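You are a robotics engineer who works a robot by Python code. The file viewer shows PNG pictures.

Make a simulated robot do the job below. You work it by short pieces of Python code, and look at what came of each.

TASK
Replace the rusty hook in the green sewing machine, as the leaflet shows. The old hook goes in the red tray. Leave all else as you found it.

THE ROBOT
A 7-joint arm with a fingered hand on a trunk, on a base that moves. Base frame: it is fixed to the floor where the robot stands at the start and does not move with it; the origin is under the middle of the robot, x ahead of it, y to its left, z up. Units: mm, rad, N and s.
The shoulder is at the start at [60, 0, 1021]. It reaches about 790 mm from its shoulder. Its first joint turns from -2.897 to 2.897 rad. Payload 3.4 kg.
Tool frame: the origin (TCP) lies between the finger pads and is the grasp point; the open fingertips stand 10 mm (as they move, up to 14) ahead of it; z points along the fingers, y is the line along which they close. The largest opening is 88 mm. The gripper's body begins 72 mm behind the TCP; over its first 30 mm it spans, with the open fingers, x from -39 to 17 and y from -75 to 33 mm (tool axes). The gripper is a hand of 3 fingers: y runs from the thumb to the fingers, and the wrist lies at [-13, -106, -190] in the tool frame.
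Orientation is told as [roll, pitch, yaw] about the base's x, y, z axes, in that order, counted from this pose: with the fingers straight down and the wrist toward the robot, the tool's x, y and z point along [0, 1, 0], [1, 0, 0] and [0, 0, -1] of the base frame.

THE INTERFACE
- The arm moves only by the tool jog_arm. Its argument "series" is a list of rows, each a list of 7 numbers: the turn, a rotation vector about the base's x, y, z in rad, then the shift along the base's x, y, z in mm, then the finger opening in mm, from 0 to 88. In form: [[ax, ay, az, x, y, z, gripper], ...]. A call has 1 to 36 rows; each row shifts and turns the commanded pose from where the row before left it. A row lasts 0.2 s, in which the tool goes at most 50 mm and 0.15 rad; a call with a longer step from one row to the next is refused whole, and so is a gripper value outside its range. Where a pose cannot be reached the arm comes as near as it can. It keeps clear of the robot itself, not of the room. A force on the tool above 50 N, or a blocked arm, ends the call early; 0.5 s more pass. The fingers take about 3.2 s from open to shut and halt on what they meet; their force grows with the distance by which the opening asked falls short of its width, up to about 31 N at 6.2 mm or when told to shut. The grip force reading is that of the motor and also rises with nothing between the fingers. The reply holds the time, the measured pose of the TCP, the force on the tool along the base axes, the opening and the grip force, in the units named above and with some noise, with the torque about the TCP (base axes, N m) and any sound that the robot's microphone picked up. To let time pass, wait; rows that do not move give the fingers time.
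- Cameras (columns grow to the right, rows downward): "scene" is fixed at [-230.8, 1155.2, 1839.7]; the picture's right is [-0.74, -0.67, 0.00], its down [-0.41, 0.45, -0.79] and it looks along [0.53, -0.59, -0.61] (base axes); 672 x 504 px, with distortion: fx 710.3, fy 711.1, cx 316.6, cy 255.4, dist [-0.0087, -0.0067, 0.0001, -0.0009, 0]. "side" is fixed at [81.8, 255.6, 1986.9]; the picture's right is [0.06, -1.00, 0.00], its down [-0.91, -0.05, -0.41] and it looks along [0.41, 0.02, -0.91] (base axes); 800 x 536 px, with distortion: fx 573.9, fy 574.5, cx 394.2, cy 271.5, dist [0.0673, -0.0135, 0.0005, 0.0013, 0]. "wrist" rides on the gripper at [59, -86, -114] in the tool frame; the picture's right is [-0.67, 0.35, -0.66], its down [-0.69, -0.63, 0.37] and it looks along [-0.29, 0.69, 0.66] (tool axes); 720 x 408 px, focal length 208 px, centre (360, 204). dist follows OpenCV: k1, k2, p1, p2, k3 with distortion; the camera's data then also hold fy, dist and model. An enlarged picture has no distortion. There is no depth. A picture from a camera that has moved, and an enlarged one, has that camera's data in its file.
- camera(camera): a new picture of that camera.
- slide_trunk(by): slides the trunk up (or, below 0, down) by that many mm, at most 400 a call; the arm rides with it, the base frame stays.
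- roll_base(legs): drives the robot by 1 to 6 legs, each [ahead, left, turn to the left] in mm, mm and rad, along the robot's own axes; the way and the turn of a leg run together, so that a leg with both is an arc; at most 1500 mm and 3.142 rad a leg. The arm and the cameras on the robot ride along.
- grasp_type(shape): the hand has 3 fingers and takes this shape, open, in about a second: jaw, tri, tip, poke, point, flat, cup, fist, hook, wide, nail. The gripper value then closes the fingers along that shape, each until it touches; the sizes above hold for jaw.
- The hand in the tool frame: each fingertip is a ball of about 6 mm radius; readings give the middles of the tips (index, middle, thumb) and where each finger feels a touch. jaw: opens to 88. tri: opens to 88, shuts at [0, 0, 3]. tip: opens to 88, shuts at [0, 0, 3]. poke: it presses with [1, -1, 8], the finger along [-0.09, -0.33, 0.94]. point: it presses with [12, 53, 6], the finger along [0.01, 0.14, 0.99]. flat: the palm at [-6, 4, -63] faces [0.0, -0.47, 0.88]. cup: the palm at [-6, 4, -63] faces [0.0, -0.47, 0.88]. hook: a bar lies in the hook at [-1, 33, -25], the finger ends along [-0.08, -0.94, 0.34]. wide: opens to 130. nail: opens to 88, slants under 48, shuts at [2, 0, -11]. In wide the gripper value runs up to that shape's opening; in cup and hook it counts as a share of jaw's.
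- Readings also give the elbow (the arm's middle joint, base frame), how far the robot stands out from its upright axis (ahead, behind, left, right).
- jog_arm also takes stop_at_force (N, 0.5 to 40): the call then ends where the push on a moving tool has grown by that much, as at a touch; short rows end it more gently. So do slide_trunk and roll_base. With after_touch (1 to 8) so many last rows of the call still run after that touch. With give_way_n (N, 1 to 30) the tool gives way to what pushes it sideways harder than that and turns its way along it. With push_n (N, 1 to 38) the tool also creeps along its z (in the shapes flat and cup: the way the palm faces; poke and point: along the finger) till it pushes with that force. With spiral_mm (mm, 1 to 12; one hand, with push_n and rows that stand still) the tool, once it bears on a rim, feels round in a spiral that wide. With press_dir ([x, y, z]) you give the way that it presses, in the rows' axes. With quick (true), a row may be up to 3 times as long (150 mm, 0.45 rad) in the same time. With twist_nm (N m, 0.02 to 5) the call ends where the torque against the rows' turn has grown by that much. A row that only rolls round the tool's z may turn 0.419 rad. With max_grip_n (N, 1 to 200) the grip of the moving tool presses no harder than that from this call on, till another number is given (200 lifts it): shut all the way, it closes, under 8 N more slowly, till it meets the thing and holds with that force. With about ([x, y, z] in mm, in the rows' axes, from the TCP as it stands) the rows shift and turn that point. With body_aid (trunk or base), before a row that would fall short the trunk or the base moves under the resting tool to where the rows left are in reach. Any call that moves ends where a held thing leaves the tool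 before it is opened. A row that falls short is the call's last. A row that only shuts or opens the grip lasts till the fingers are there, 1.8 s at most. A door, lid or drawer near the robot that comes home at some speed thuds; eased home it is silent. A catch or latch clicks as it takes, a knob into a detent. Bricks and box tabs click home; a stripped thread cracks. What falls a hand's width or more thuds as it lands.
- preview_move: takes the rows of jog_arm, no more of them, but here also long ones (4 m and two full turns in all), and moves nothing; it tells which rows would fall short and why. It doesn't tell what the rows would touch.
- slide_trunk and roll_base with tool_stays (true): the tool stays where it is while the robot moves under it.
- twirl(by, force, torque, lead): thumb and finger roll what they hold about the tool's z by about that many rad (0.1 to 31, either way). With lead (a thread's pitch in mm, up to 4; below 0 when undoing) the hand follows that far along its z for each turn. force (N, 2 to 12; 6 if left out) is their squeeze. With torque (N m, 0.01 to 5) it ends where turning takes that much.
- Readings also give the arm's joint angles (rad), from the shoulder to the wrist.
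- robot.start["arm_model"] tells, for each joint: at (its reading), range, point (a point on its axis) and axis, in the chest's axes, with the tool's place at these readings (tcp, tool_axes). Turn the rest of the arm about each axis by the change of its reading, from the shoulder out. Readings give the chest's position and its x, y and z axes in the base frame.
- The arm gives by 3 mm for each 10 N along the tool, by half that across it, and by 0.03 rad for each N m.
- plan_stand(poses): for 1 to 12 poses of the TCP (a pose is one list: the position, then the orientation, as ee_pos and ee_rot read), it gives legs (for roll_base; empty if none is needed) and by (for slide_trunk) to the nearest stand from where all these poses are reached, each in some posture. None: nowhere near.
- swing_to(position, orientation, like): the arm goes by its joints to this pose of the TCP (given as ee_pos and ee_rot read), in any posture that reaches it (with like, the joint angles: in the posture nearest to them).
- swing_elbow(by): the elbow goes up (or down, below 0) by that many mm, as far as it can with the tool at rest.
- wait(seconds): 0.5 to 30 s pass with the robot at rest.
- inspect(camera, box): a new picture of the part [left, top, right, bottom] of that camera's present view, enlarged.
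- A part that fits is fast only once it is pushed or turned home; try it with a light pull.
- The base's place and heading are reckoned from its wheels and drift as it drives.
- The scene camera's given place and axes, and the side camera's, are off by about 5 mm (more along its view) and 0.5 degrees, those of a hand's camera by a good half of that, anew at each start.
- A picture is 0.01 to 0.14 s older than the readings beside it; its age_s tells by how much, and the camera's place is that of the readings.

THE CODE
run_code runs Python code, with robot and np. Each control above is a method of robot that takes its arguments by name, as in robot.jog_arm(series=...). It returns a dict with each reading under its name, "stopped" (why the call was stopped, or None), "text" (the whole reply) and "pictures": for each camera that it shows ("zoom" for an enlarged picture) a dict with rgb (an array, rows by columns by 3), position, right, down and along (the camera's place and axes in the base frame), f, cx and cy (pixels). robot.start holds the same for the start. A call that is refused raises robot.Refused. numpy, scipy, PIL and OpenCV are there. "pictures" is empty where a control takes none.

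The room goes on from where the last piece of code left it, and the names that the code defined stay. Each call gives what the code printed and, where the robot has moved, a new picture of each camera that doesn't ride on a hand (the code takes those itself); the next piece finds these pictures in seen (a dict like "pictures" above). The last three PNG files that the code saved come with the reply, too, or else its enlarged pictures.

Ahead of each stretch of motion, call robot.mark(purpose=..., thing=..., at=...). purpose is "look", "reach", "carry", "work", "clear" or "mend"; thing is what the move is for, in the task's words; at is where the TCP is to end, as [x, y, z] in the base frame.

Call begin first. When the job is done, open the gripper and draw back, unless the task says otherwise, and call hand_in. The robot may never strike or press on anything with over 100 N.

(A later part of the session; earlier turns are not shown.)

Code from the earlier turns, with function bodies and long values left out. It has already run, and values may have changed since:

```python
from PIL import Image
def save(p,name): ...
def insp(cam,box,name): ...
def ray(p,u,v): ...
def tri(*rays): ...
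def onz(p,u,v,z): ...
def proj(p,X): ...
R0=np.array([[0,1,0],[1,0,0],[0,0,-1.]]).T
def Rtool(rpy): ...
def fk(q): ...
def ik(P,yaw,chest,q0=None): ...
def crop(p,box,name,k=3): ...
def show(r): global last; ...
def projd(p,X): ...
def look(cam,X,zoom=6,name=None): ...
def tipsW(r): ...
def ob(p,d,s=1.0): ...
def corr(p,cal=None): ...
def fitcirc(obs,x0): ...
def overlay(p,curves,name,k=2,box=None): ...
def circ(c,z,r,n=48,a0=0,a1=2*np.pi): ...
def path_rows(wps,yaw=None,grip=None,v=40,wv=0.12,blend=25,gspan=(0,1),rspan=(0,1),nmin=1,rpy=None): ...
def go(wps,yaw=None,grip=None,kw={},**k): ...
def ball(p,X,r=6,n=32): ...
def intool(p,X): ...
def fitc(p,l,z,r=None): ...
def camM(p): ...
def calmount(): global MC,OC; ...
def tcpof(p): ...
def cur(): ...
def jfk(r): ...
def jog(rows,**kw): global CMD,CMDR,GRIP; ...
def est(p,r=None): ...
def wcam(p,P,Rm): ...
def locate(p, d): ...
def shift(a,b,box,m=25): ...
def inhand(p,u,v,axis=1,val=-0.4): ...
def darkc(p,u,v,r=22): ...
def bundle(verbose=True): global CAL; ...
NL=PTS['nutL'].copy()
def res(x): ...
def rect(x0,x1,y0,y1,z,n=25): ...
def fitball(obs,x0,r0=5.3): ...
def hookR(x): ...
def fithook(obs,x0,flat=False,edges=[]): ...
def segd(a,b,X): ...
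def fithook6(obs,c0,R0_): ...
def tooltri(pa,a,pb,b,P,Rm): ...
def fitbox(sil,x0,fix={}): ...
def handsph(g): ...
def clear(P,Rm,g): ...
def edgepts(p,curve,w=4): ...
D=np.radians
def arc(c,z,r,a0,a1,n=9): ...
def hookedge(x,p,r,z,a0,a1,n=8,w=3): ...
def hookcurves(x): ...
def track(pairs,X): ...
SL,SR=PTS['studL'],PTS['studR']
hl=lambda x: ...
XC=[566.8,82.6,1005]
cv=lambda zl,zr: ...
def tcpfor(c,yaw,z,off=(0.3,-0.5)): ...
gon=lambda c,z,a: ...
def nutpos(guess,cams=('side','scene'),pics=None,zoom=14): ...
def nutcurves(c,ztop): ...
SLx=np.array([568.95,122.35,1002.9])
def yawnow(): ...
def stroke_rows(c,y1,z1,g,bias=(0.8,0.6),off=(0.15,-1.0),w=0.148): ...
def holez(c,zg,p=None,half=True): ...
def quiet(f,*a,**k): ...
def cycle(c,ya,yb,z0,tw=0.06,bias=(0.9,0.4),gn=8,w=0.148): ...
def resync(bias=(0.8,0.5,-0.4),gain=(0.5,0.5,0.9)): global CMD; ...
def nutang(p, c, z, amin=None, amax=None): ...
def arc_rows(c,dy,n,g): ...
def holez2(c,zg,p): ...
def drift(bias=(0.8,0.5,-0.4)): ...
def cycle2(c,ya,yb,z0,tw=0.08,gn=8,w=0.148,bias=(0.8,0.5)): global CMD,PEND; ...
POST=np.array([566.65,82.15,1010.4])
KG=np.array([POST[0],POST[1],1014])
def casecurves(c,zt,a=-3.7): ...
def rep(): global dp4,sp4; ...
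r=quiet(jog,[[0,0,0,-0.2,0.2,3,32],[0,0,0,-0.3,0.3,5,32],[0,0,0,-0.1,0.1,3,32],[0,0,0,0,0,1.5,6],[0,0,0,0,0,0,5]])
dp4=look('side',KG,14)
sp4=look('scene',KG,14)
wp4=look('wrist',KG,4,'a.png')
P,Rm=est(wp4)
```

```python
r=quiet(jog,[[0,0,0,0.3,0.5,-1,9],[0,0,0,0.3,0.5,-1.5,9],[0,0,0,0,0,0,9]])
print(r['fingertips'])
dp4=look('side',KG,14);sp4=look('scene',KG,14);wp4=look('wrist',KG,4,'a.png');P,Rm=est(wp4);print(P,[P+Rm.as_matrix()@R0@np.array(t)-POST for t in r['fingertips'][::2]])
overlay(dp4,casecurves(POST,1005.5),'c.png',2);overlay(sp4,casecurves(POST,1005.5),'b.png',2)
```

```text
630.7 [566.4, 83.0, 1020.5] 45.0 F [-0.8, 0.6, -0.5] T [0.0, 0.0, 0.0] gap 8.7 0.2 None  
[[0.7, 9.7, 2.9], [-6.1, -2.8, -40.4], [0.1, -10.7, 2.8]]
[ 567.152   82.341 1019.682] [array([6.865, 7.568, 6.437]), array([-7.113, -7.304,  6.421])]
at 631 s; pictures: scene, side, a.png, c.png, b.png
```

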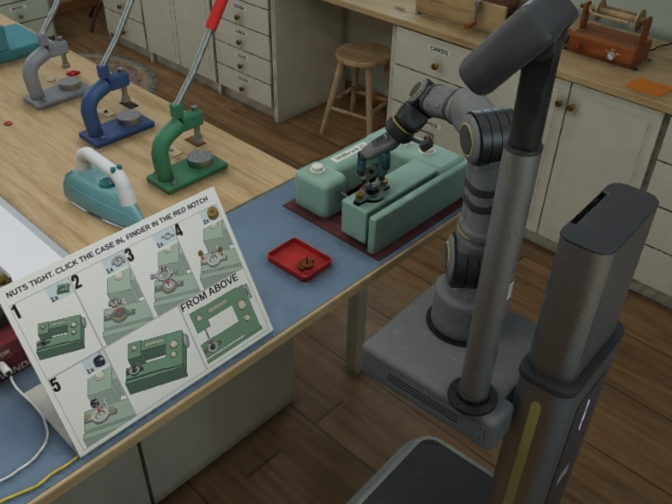

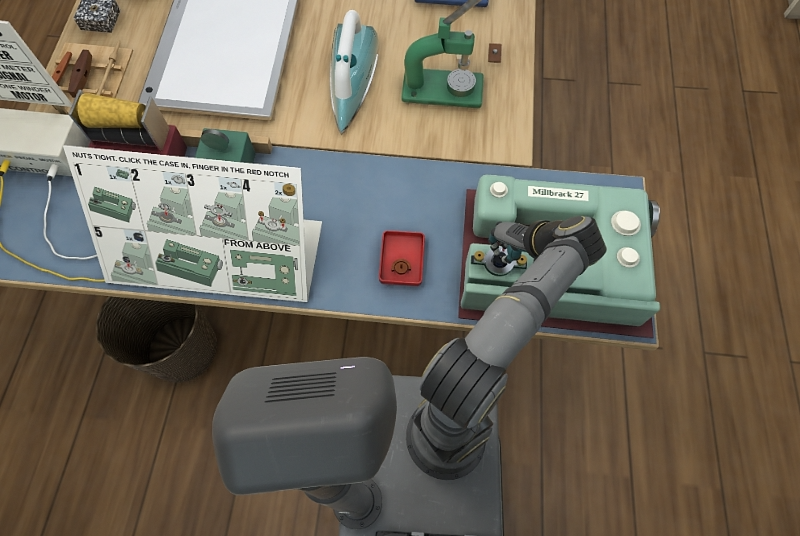

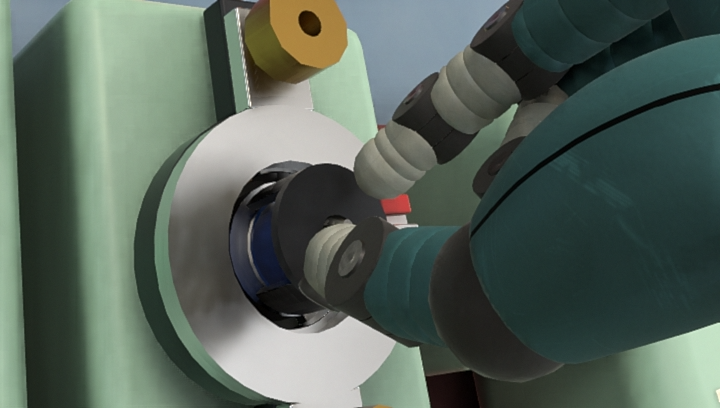

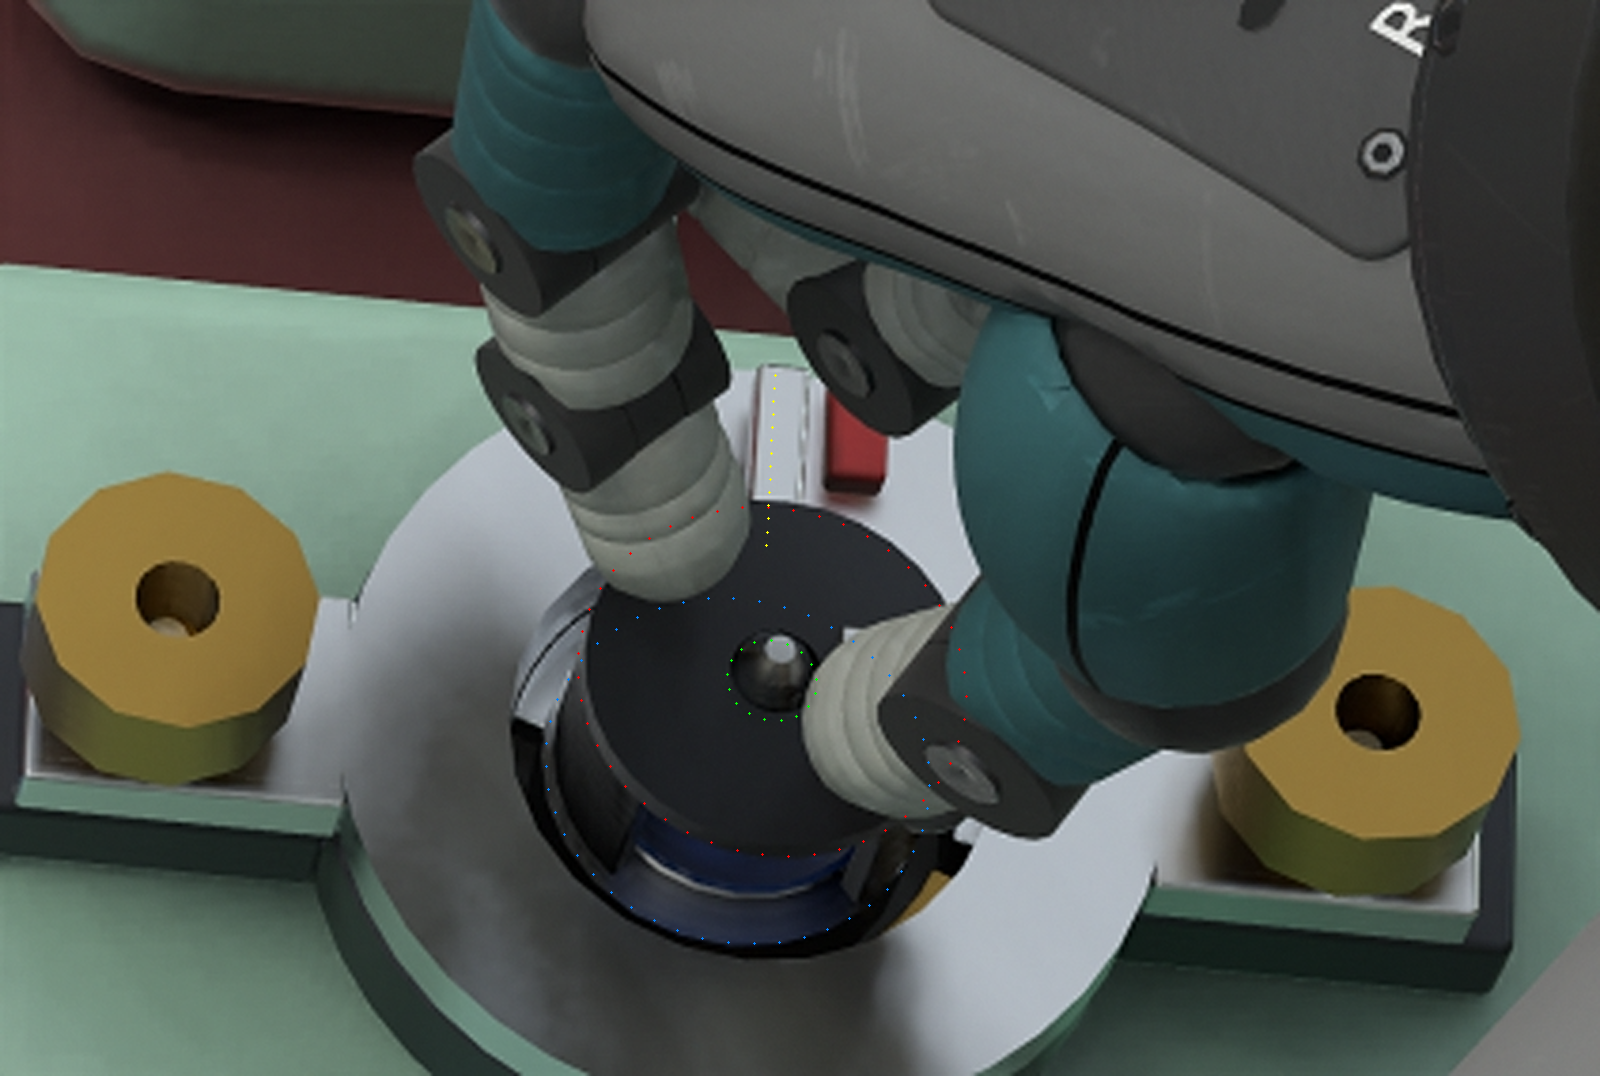

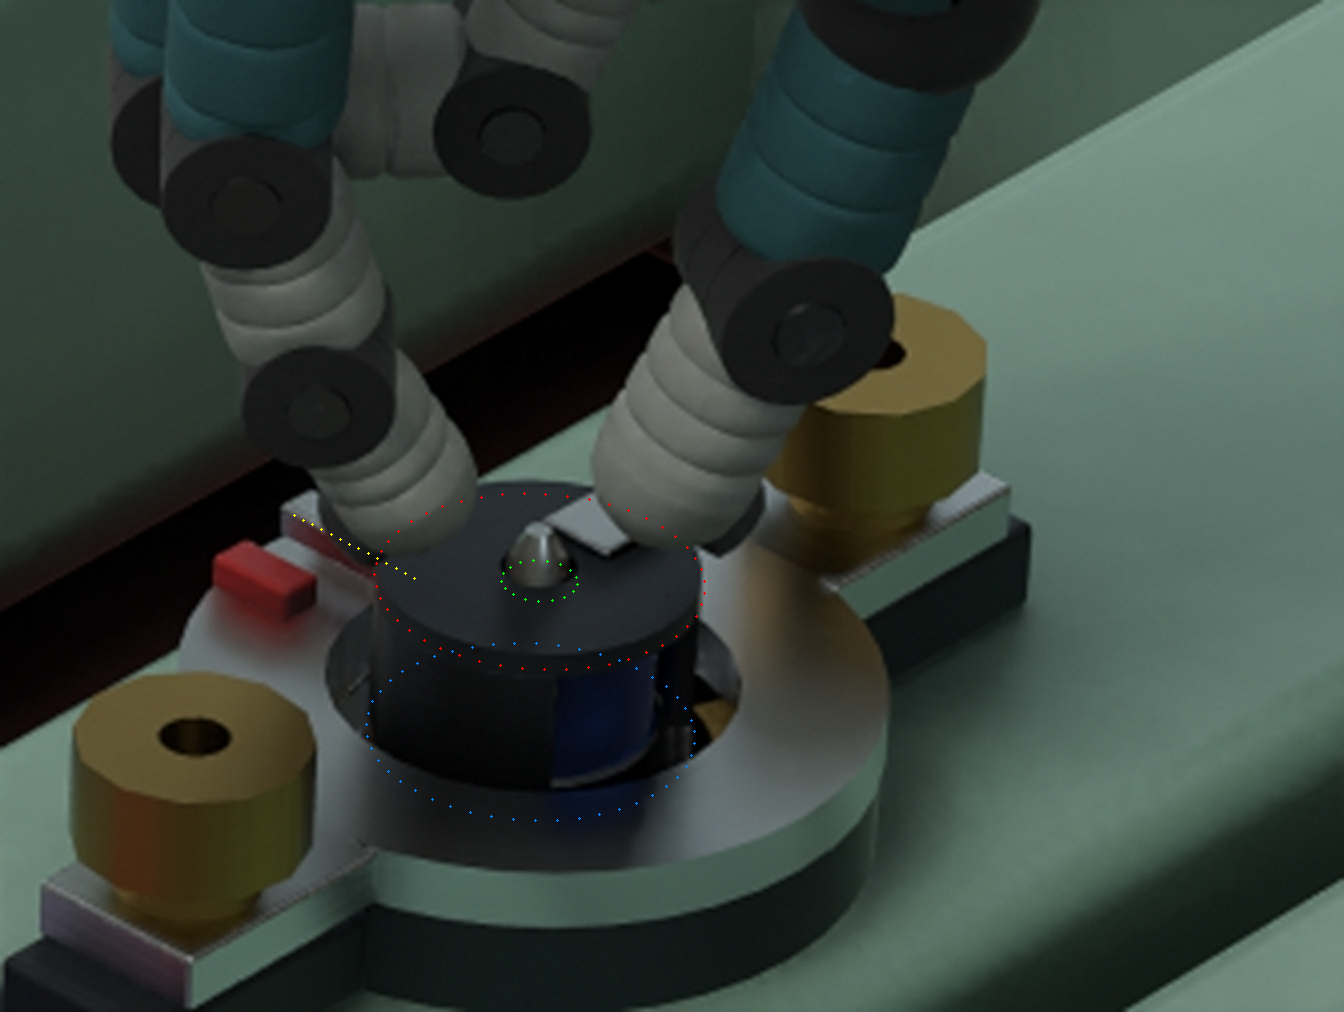

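```python
robot.mark(purpose="work",thing="bobbin case",at=[567.1,82.3,1014.3])
r=quiet(jog,[[0,0,0,0,0,-1.5,9]]*2+[[0,0,0,0,0,-1,9]]*6,stop_at_force=9)
print(r['fingertips'])
dp5=look('side',KG,14);sp5=look('scene',KG,14);wp5=look('wrist',KG,4,'a.png');P,Rm=est(wp5);print(P)
overlay(dp5,casecurves(POST,1005.5),'c.png',2);overlay(sp5,casecurves(POST,1005.5),'b.png',2)
```

```text
633.1 [567.2, 82.3, 1015.1] 45.0 F [0.0, 0.3, 2.4] T [0.01, 0.01, 0.01] gap 8.7 0.1 [[-0.8, 10.4, 9.9], None, [-2.1, -13.4, 9.7]]  stopped in row 8: the force on the tool changed by as much as was asked; the commanded pose now lies on the row's line, as far along as the tool got
['heard: snap']
[[-0.8, 10.7, 3.5], [-6.1, -2.8, -40.4], [-0.4, -12.0, 2.7]]
[ 567.3     82.516 1015.371]
at 633 s; pictures: scene, side, a.png, c.png, b.png
```

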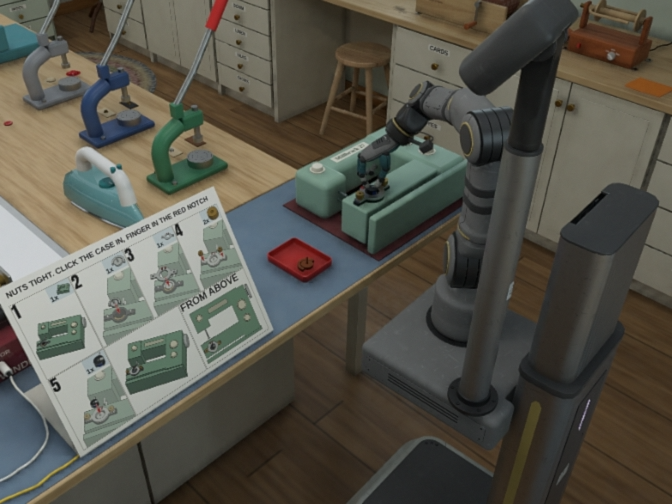

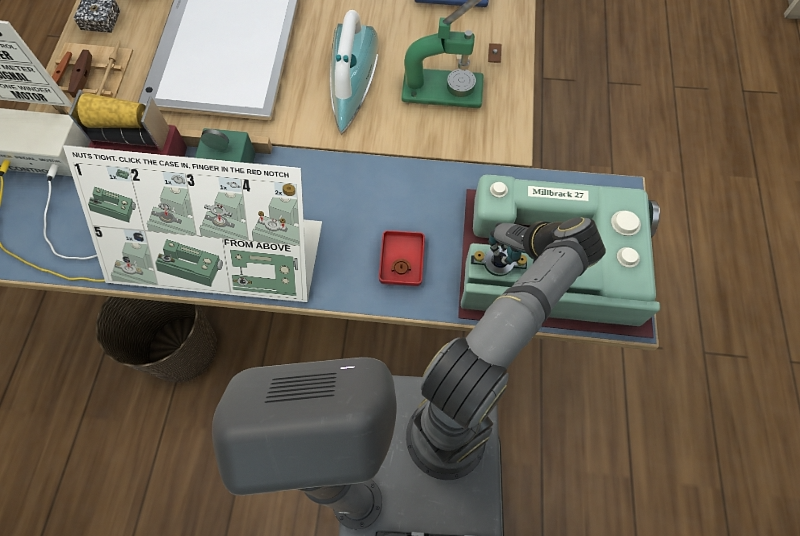

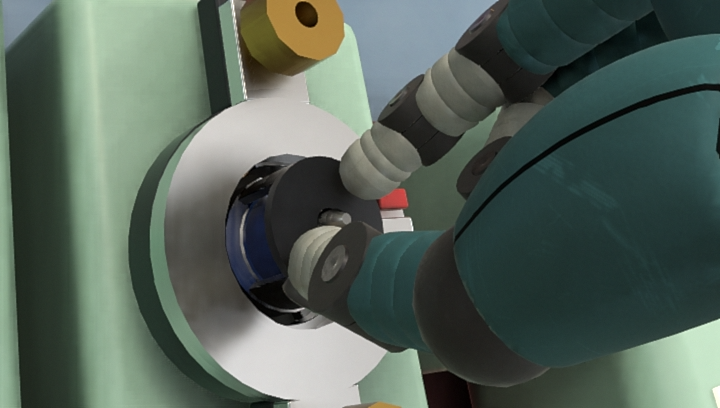

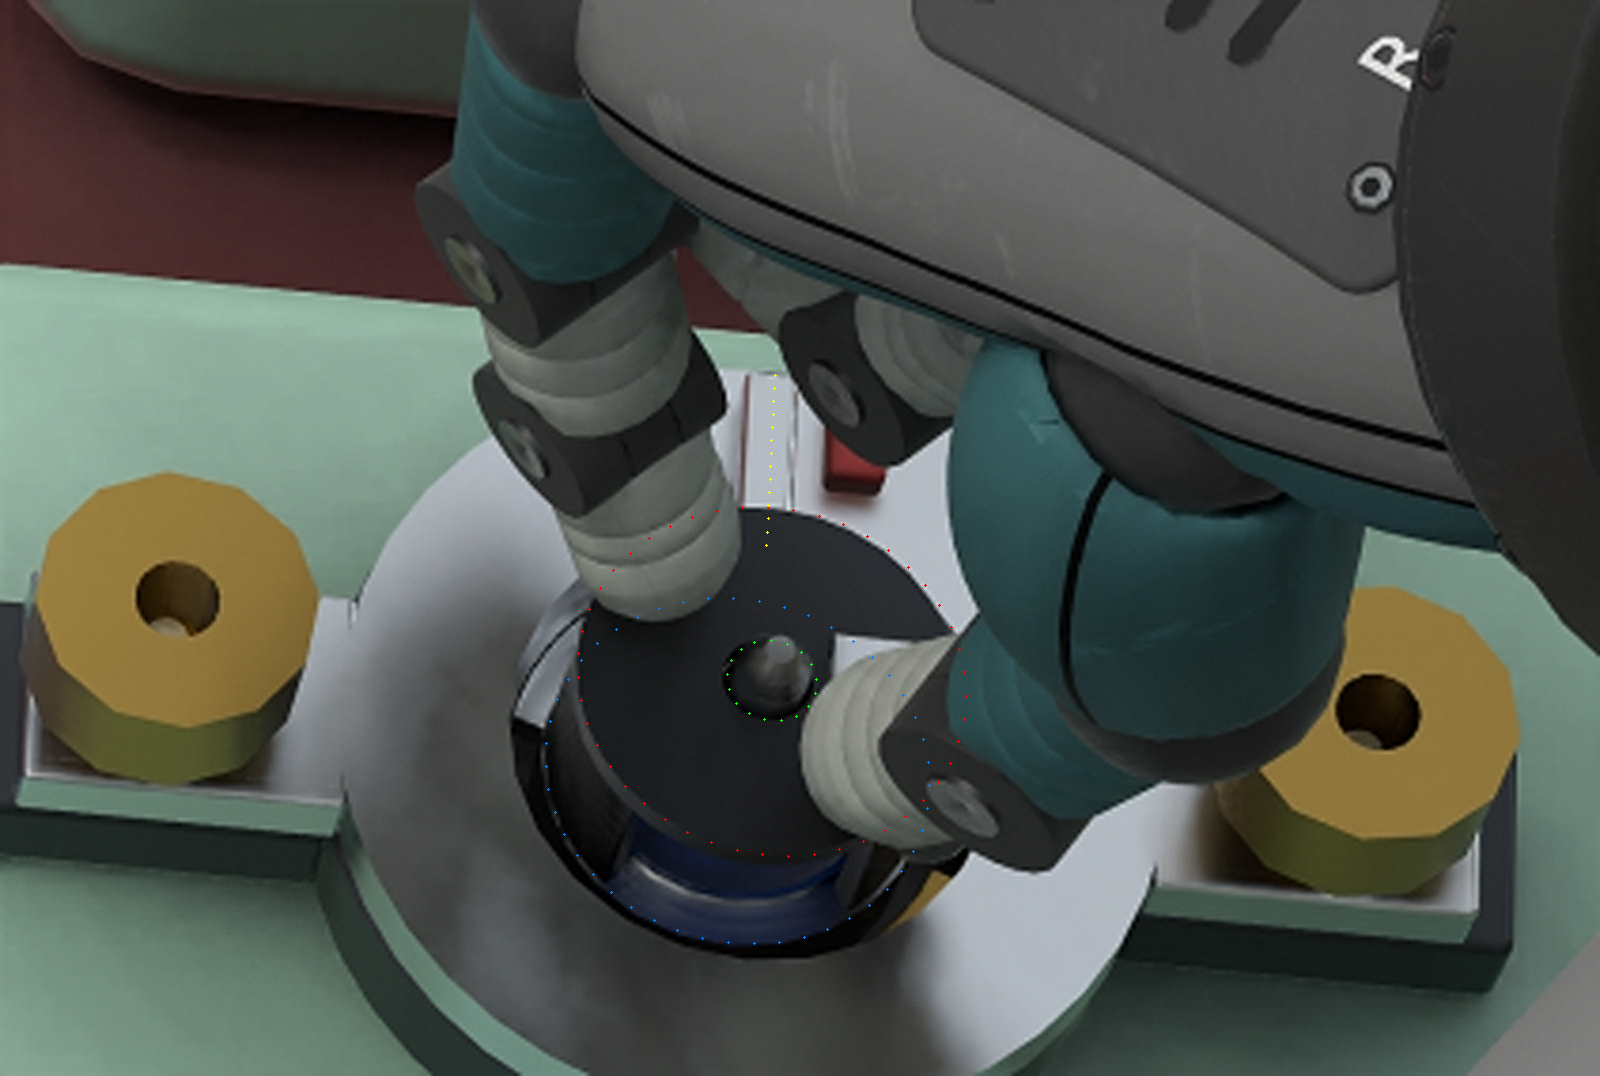

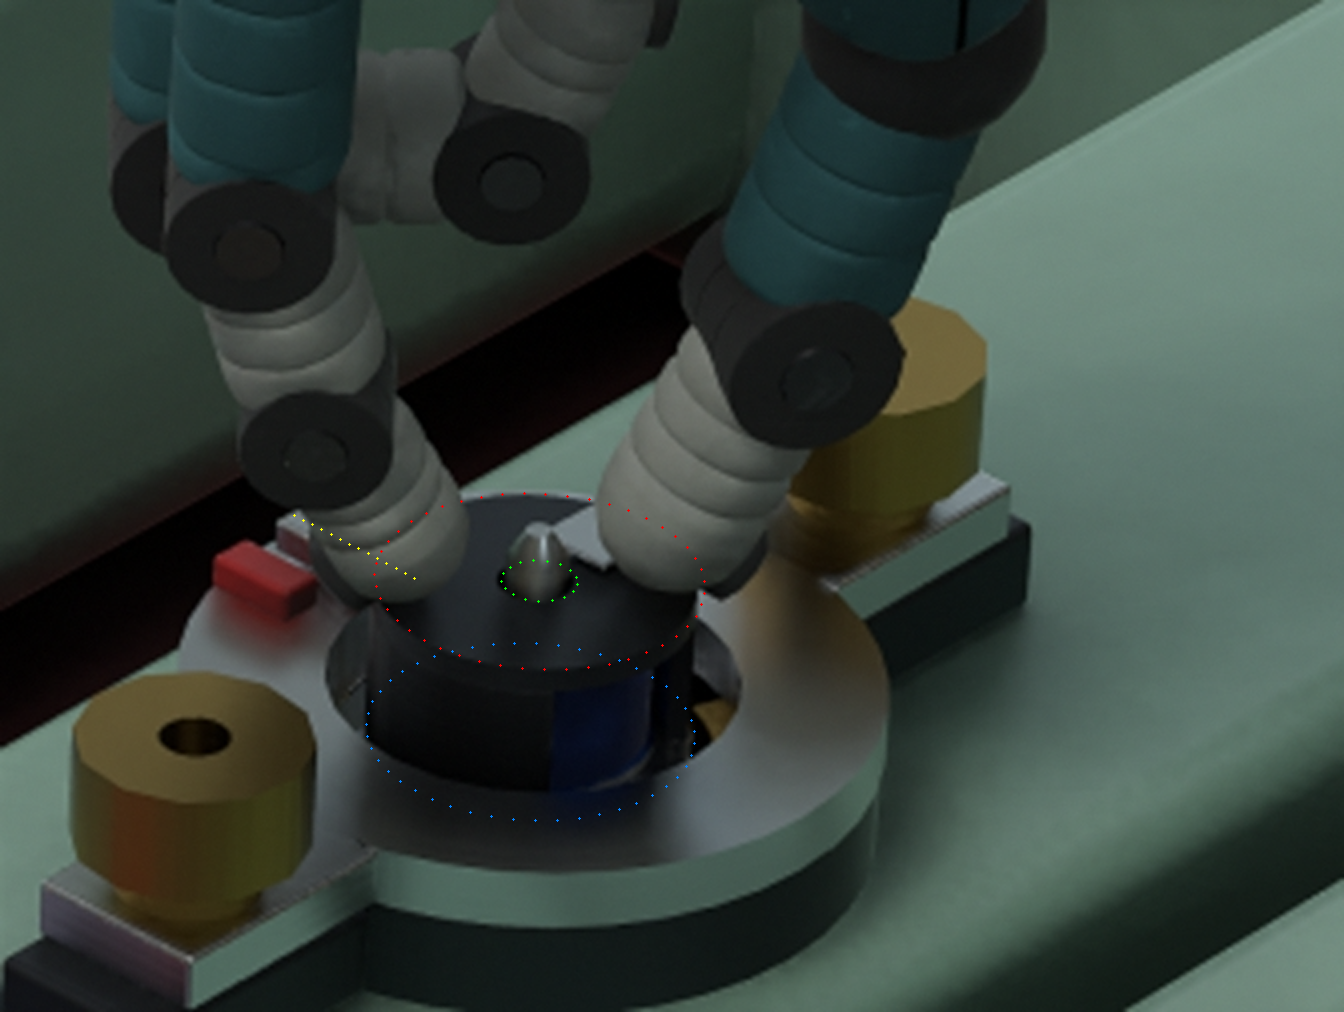

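```python
robot.mark(purpose="clear",thing="bobbin case",at=[545,20,1130])
CMD=P.copy()
r=quiet(jog,[[0,0,0,0,0,1.5,9],[0,0,0,0,0,3,9],[0,0,0,0,0,6,9],[0,0,0,0,0,8,30],[0,0,0,0,0,8,30],[0,0,0,0,0,5,30]])
dp6=look('side',KG,14);sp6=look('scene',KG,14);wp6=look('wrist',KG,4,'a.png');P,Rm=est(wp6);print(P)
overlay(dp6,casecurves(POST,1005.5),'c.png',2);overlay(sp6,casecurves(POST,1005.5),'b.png',2)
```

```text
634.8 [566.6, 83.8, 1045.6] 45.0 F [0.2, 0.0, 0.5] T [0.02, 0.03, -0.02] gap 29.0 0.2 None  
[ 566.684   83.252 1045.459]
at 635 s; pictures: scene, side, a.png, c.png, b.png
```

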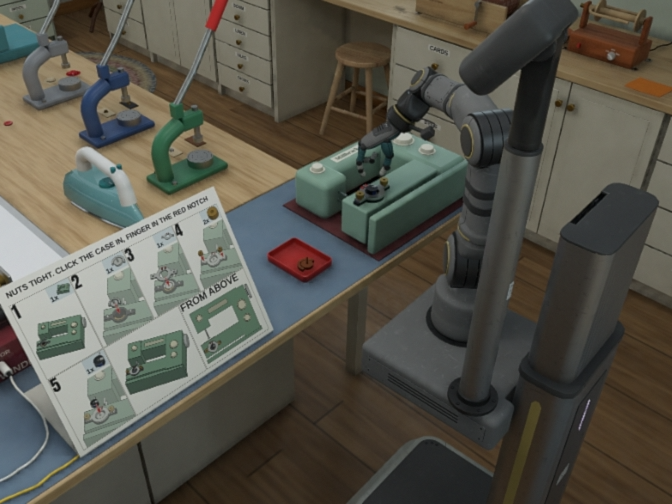

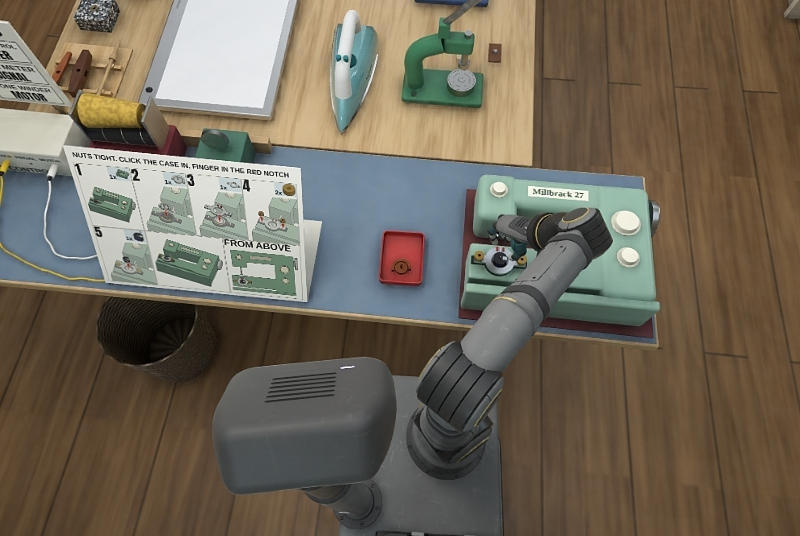

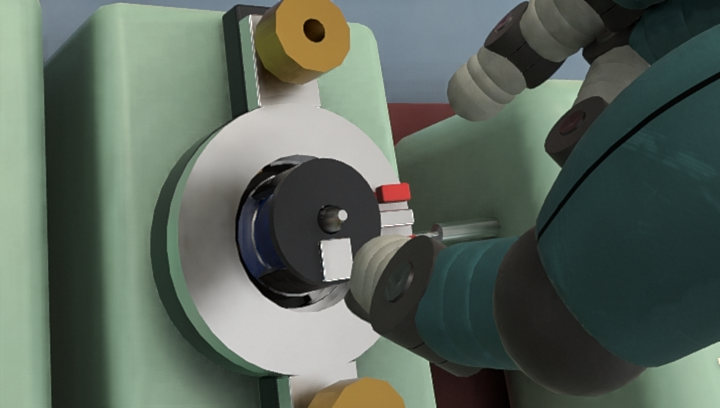

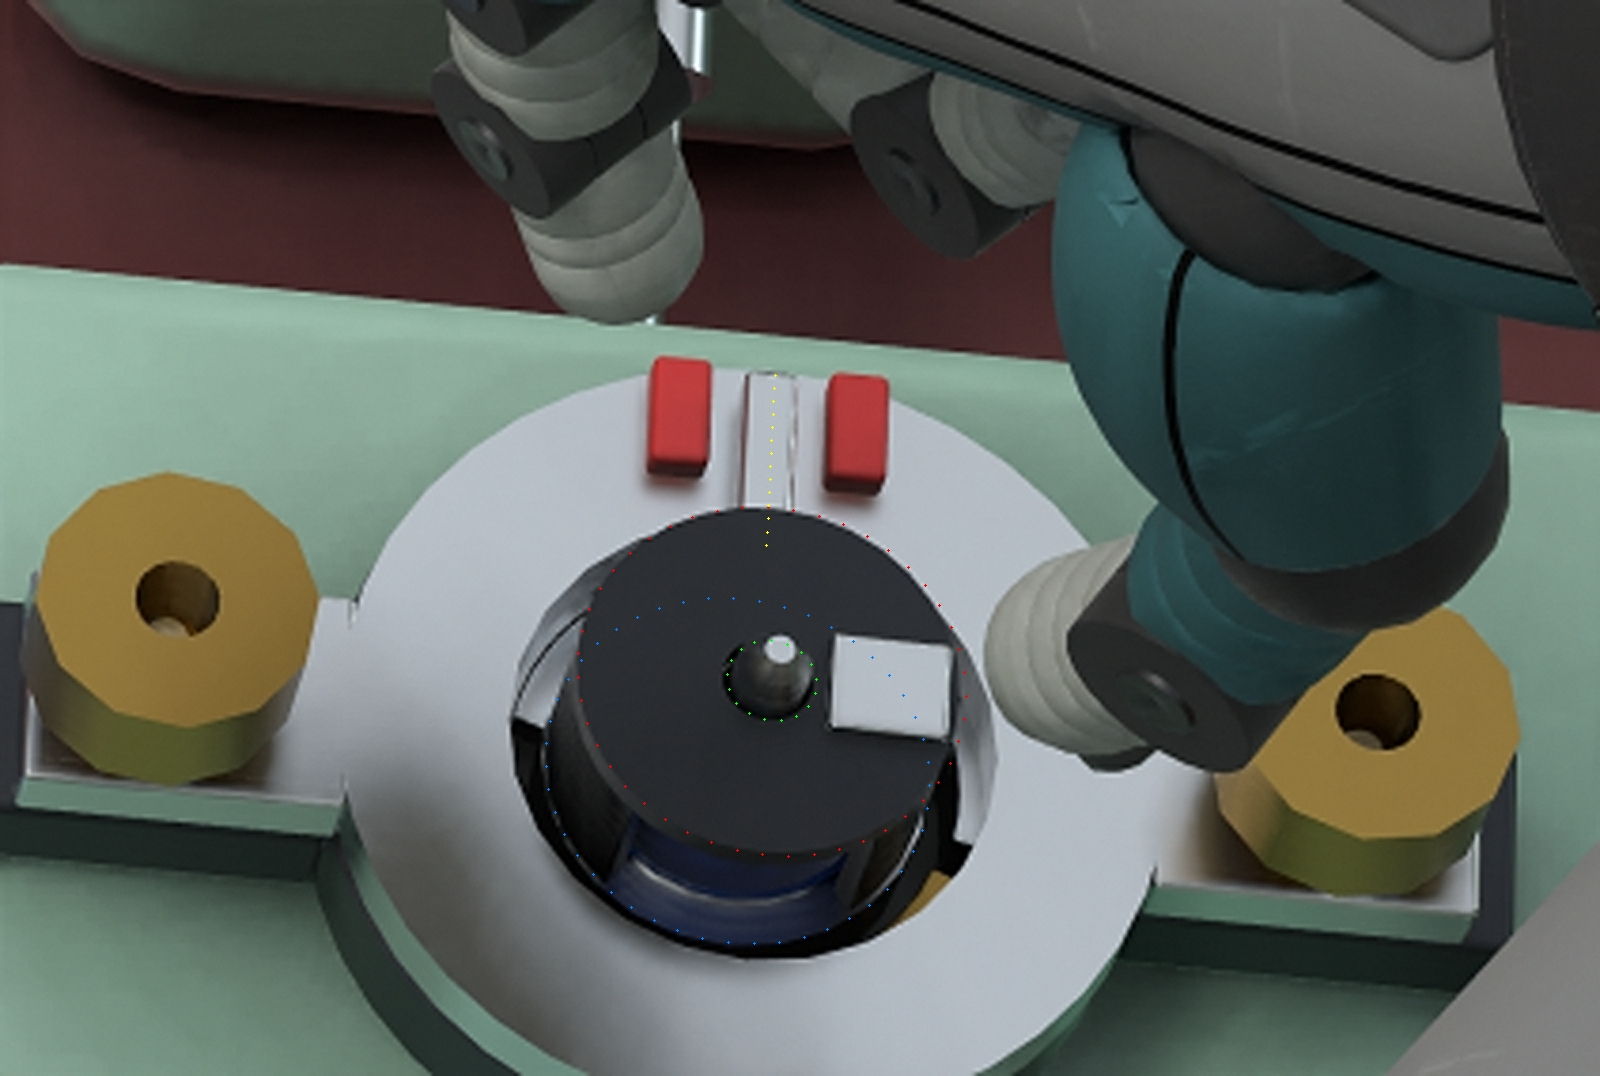

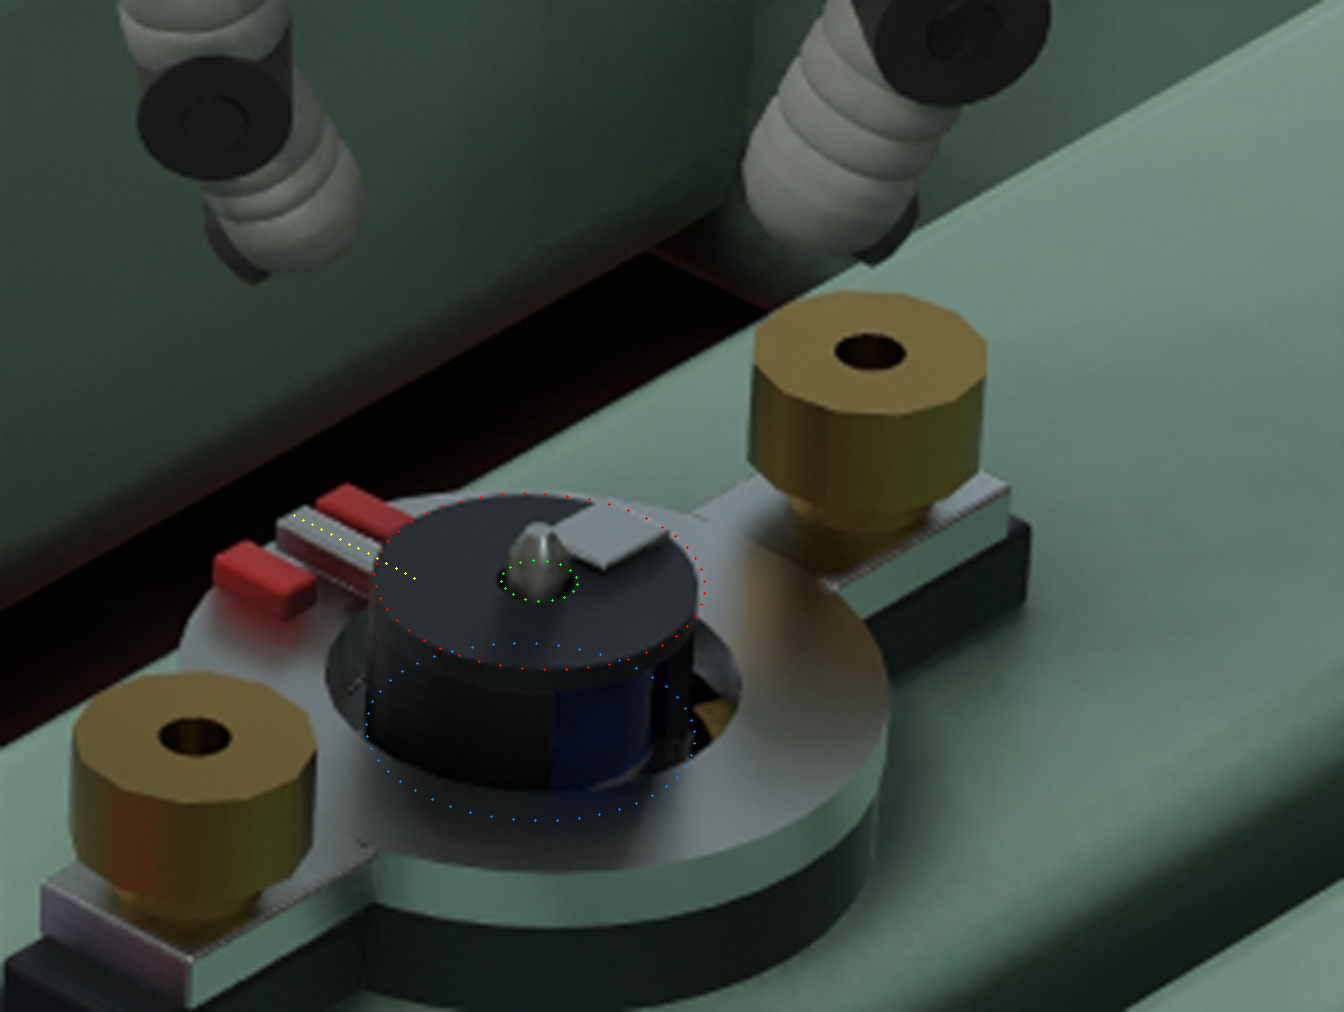

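```python
CMD=P.copy();CMDR=Rm
r=quiet(go,[[566,80,1090],[545,10,1150]],45,88,v=25,blend=30)
dF_=look('side',XC,9);sF_=look('scene',XC,9)
print(holez2(SLx,1009,look('scene',XC,8)),holez2(SR,1009.2,look('scene',XC,8)),nutang(look('side',NL,14),SLx,1009,[-50,130],[50,230]))
dp7=look('side',KG,14);sp7=look('scene',KG,14)
print(track([(dp6,dp7,(355,300,480,365)),(sp6,sp7,(225,250,325,340))],np.array([*POST[:2],1005.5])))
tr=look('side',[600,272,890],7);lf_=robot.inspect(camera='side',box=[60,135,330,316])['pictures']['zoom']
im=Image.new('RGB',(1600,1076))
for p,xy in ((dF_,(0,0)),(sF_,(800,0)),(tr,(0,538)),(lf_,(800,538))): im.paste(Image.fromarray(p['rgb']),xy)
im.save('a.png')
n1=robot.camera(camera='side')['pictures']['side']['rgb'];n2=robot.camera(camera='scene')['pictures']['scene']['rgb']
im=Image.new('RGB',(1600,1040))
for a,xy in ((robot.start['pictures']['side']['rgb'],(0,0)),(n1,(800,0)),(robot.start['pictures']['scene']['rgb'],(0,536)),(n2,(800,536))): im.paste(Image.fromarray(np.array(a,dtype=np.uint8)),xy)
im.save('b.png')
```

```text
637.4 [544.7, 10.2, 1151.5] 45.1 F [0.4, -0.8, 0.3] T [0.01, -0.01, -0.02] gap 82.8 0.1 None  
(np.float64(1009.092), np.float64(0.06)) (np.float64(1009.356), np.float64(0.09)) ((np.float64(0.04603595742468214), np.float64(4.0)), np.float64(0.15516545984462715))
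[-0.125  0.   ] 0.997
[0. 0.] 0.999
[-0.011  0.019  0.015]
at 637 s; pictures: scene, side, a.png, b.png
```

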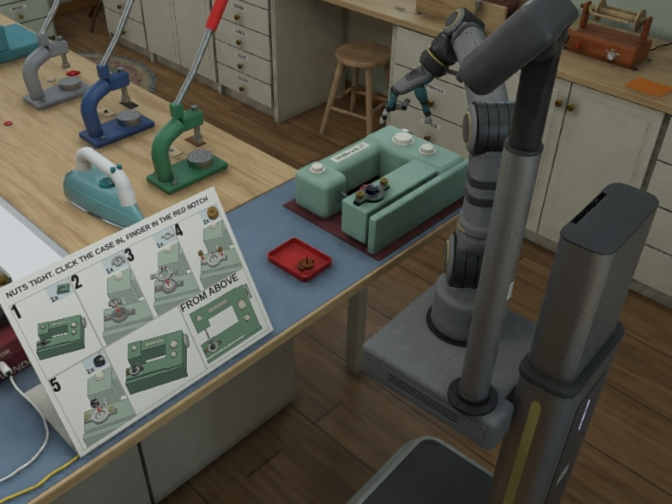

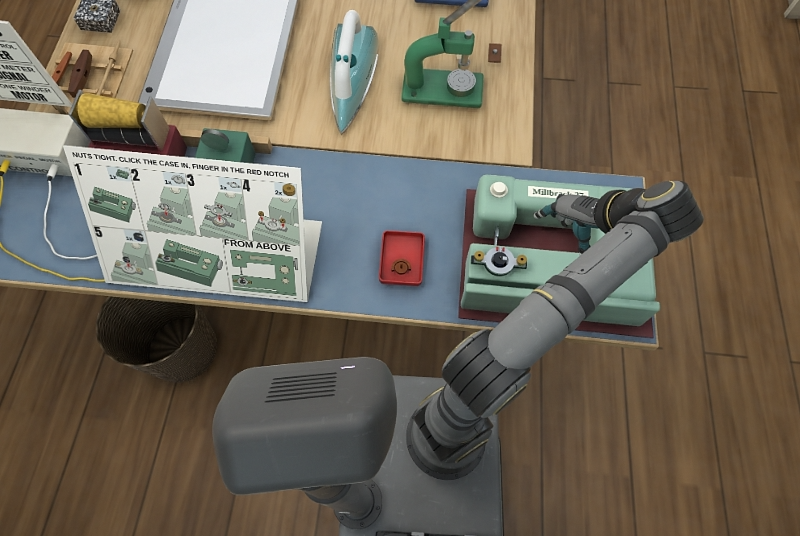

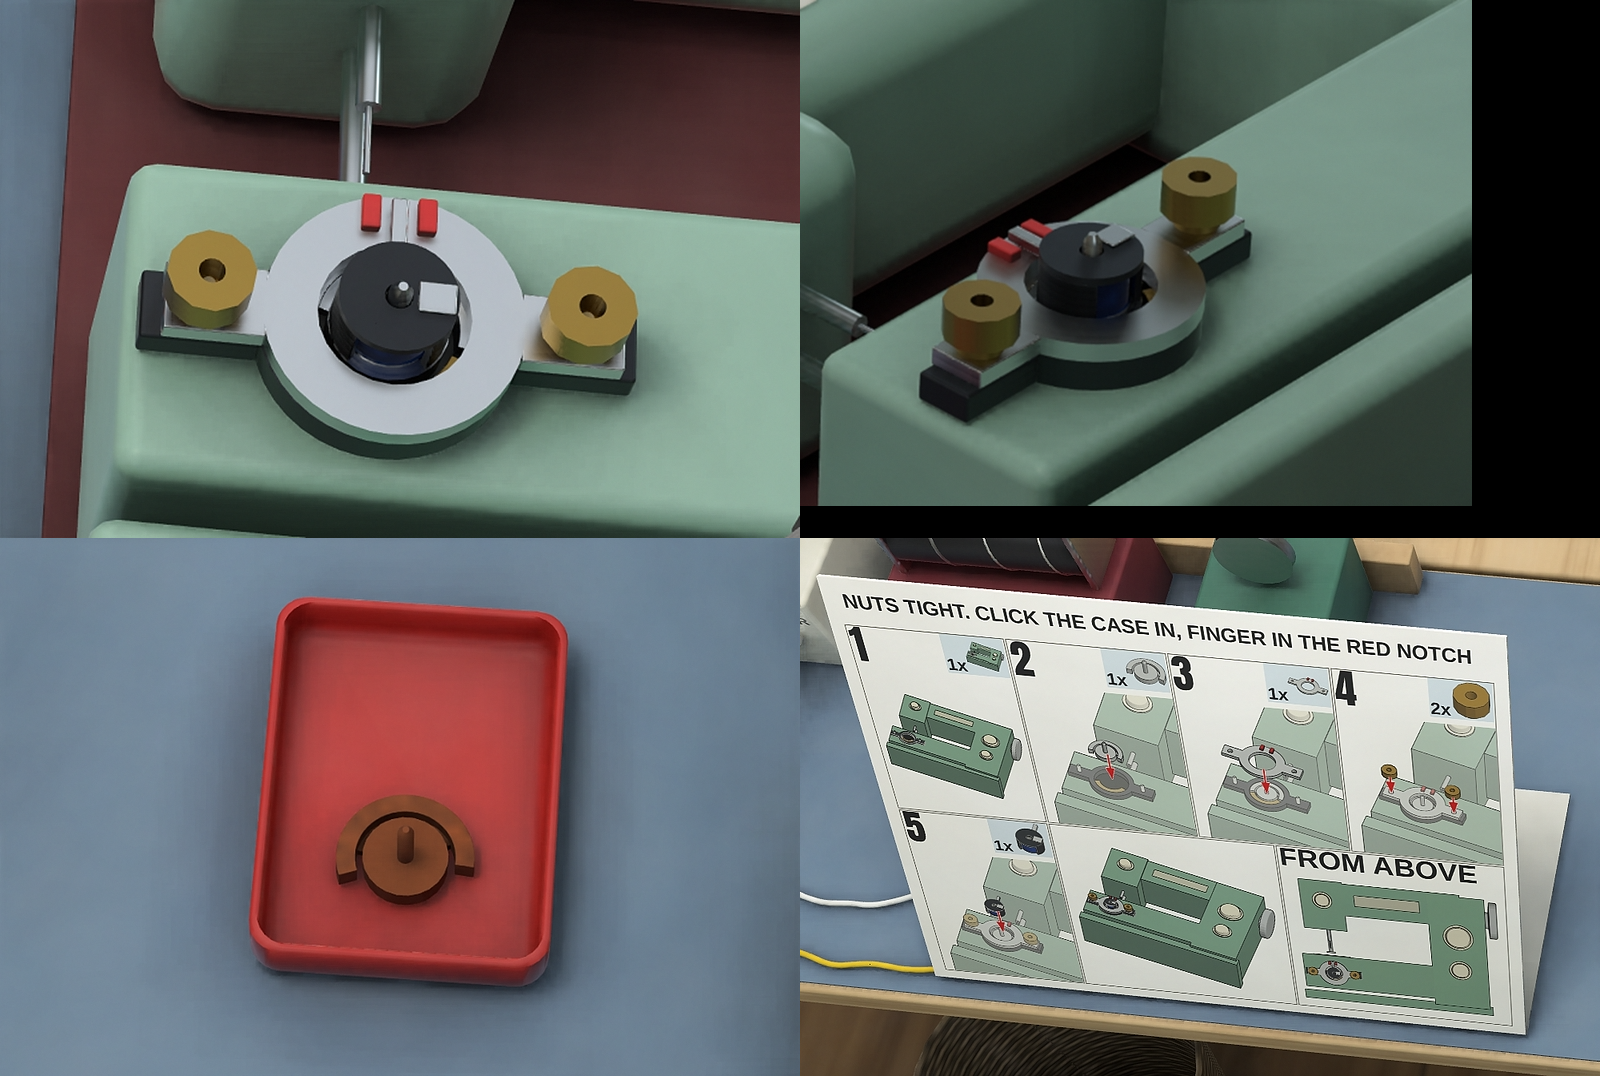

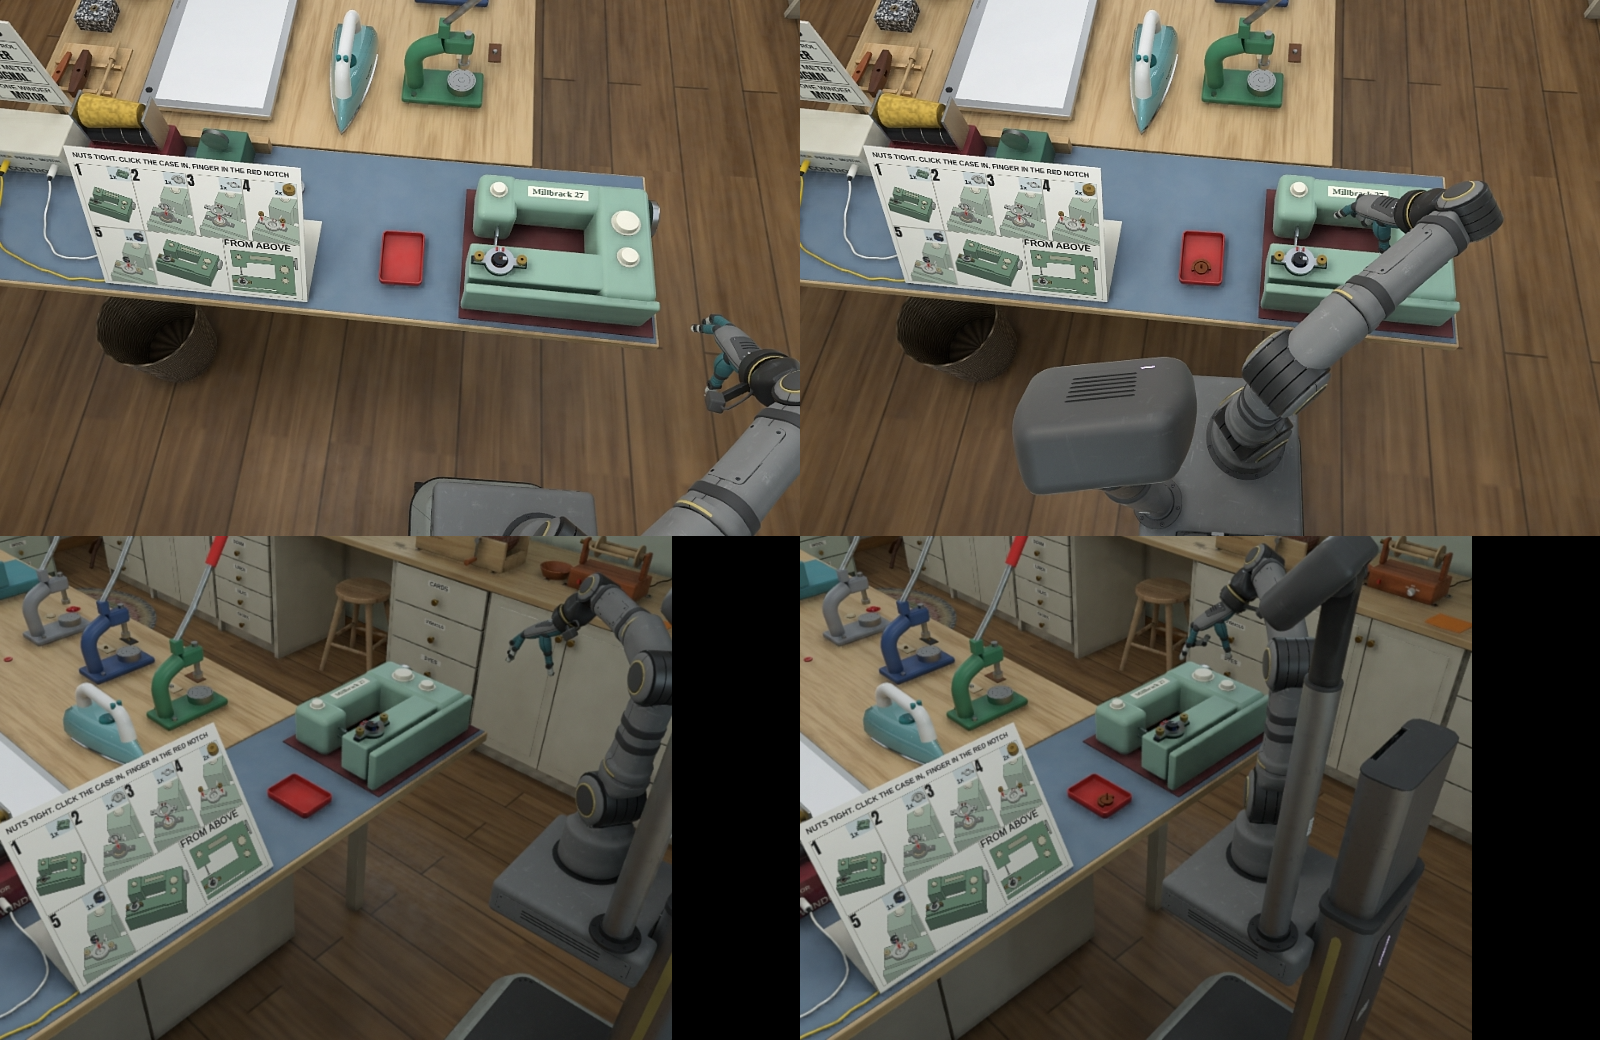

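Request:
hand_in()

```text
Handed in.
```

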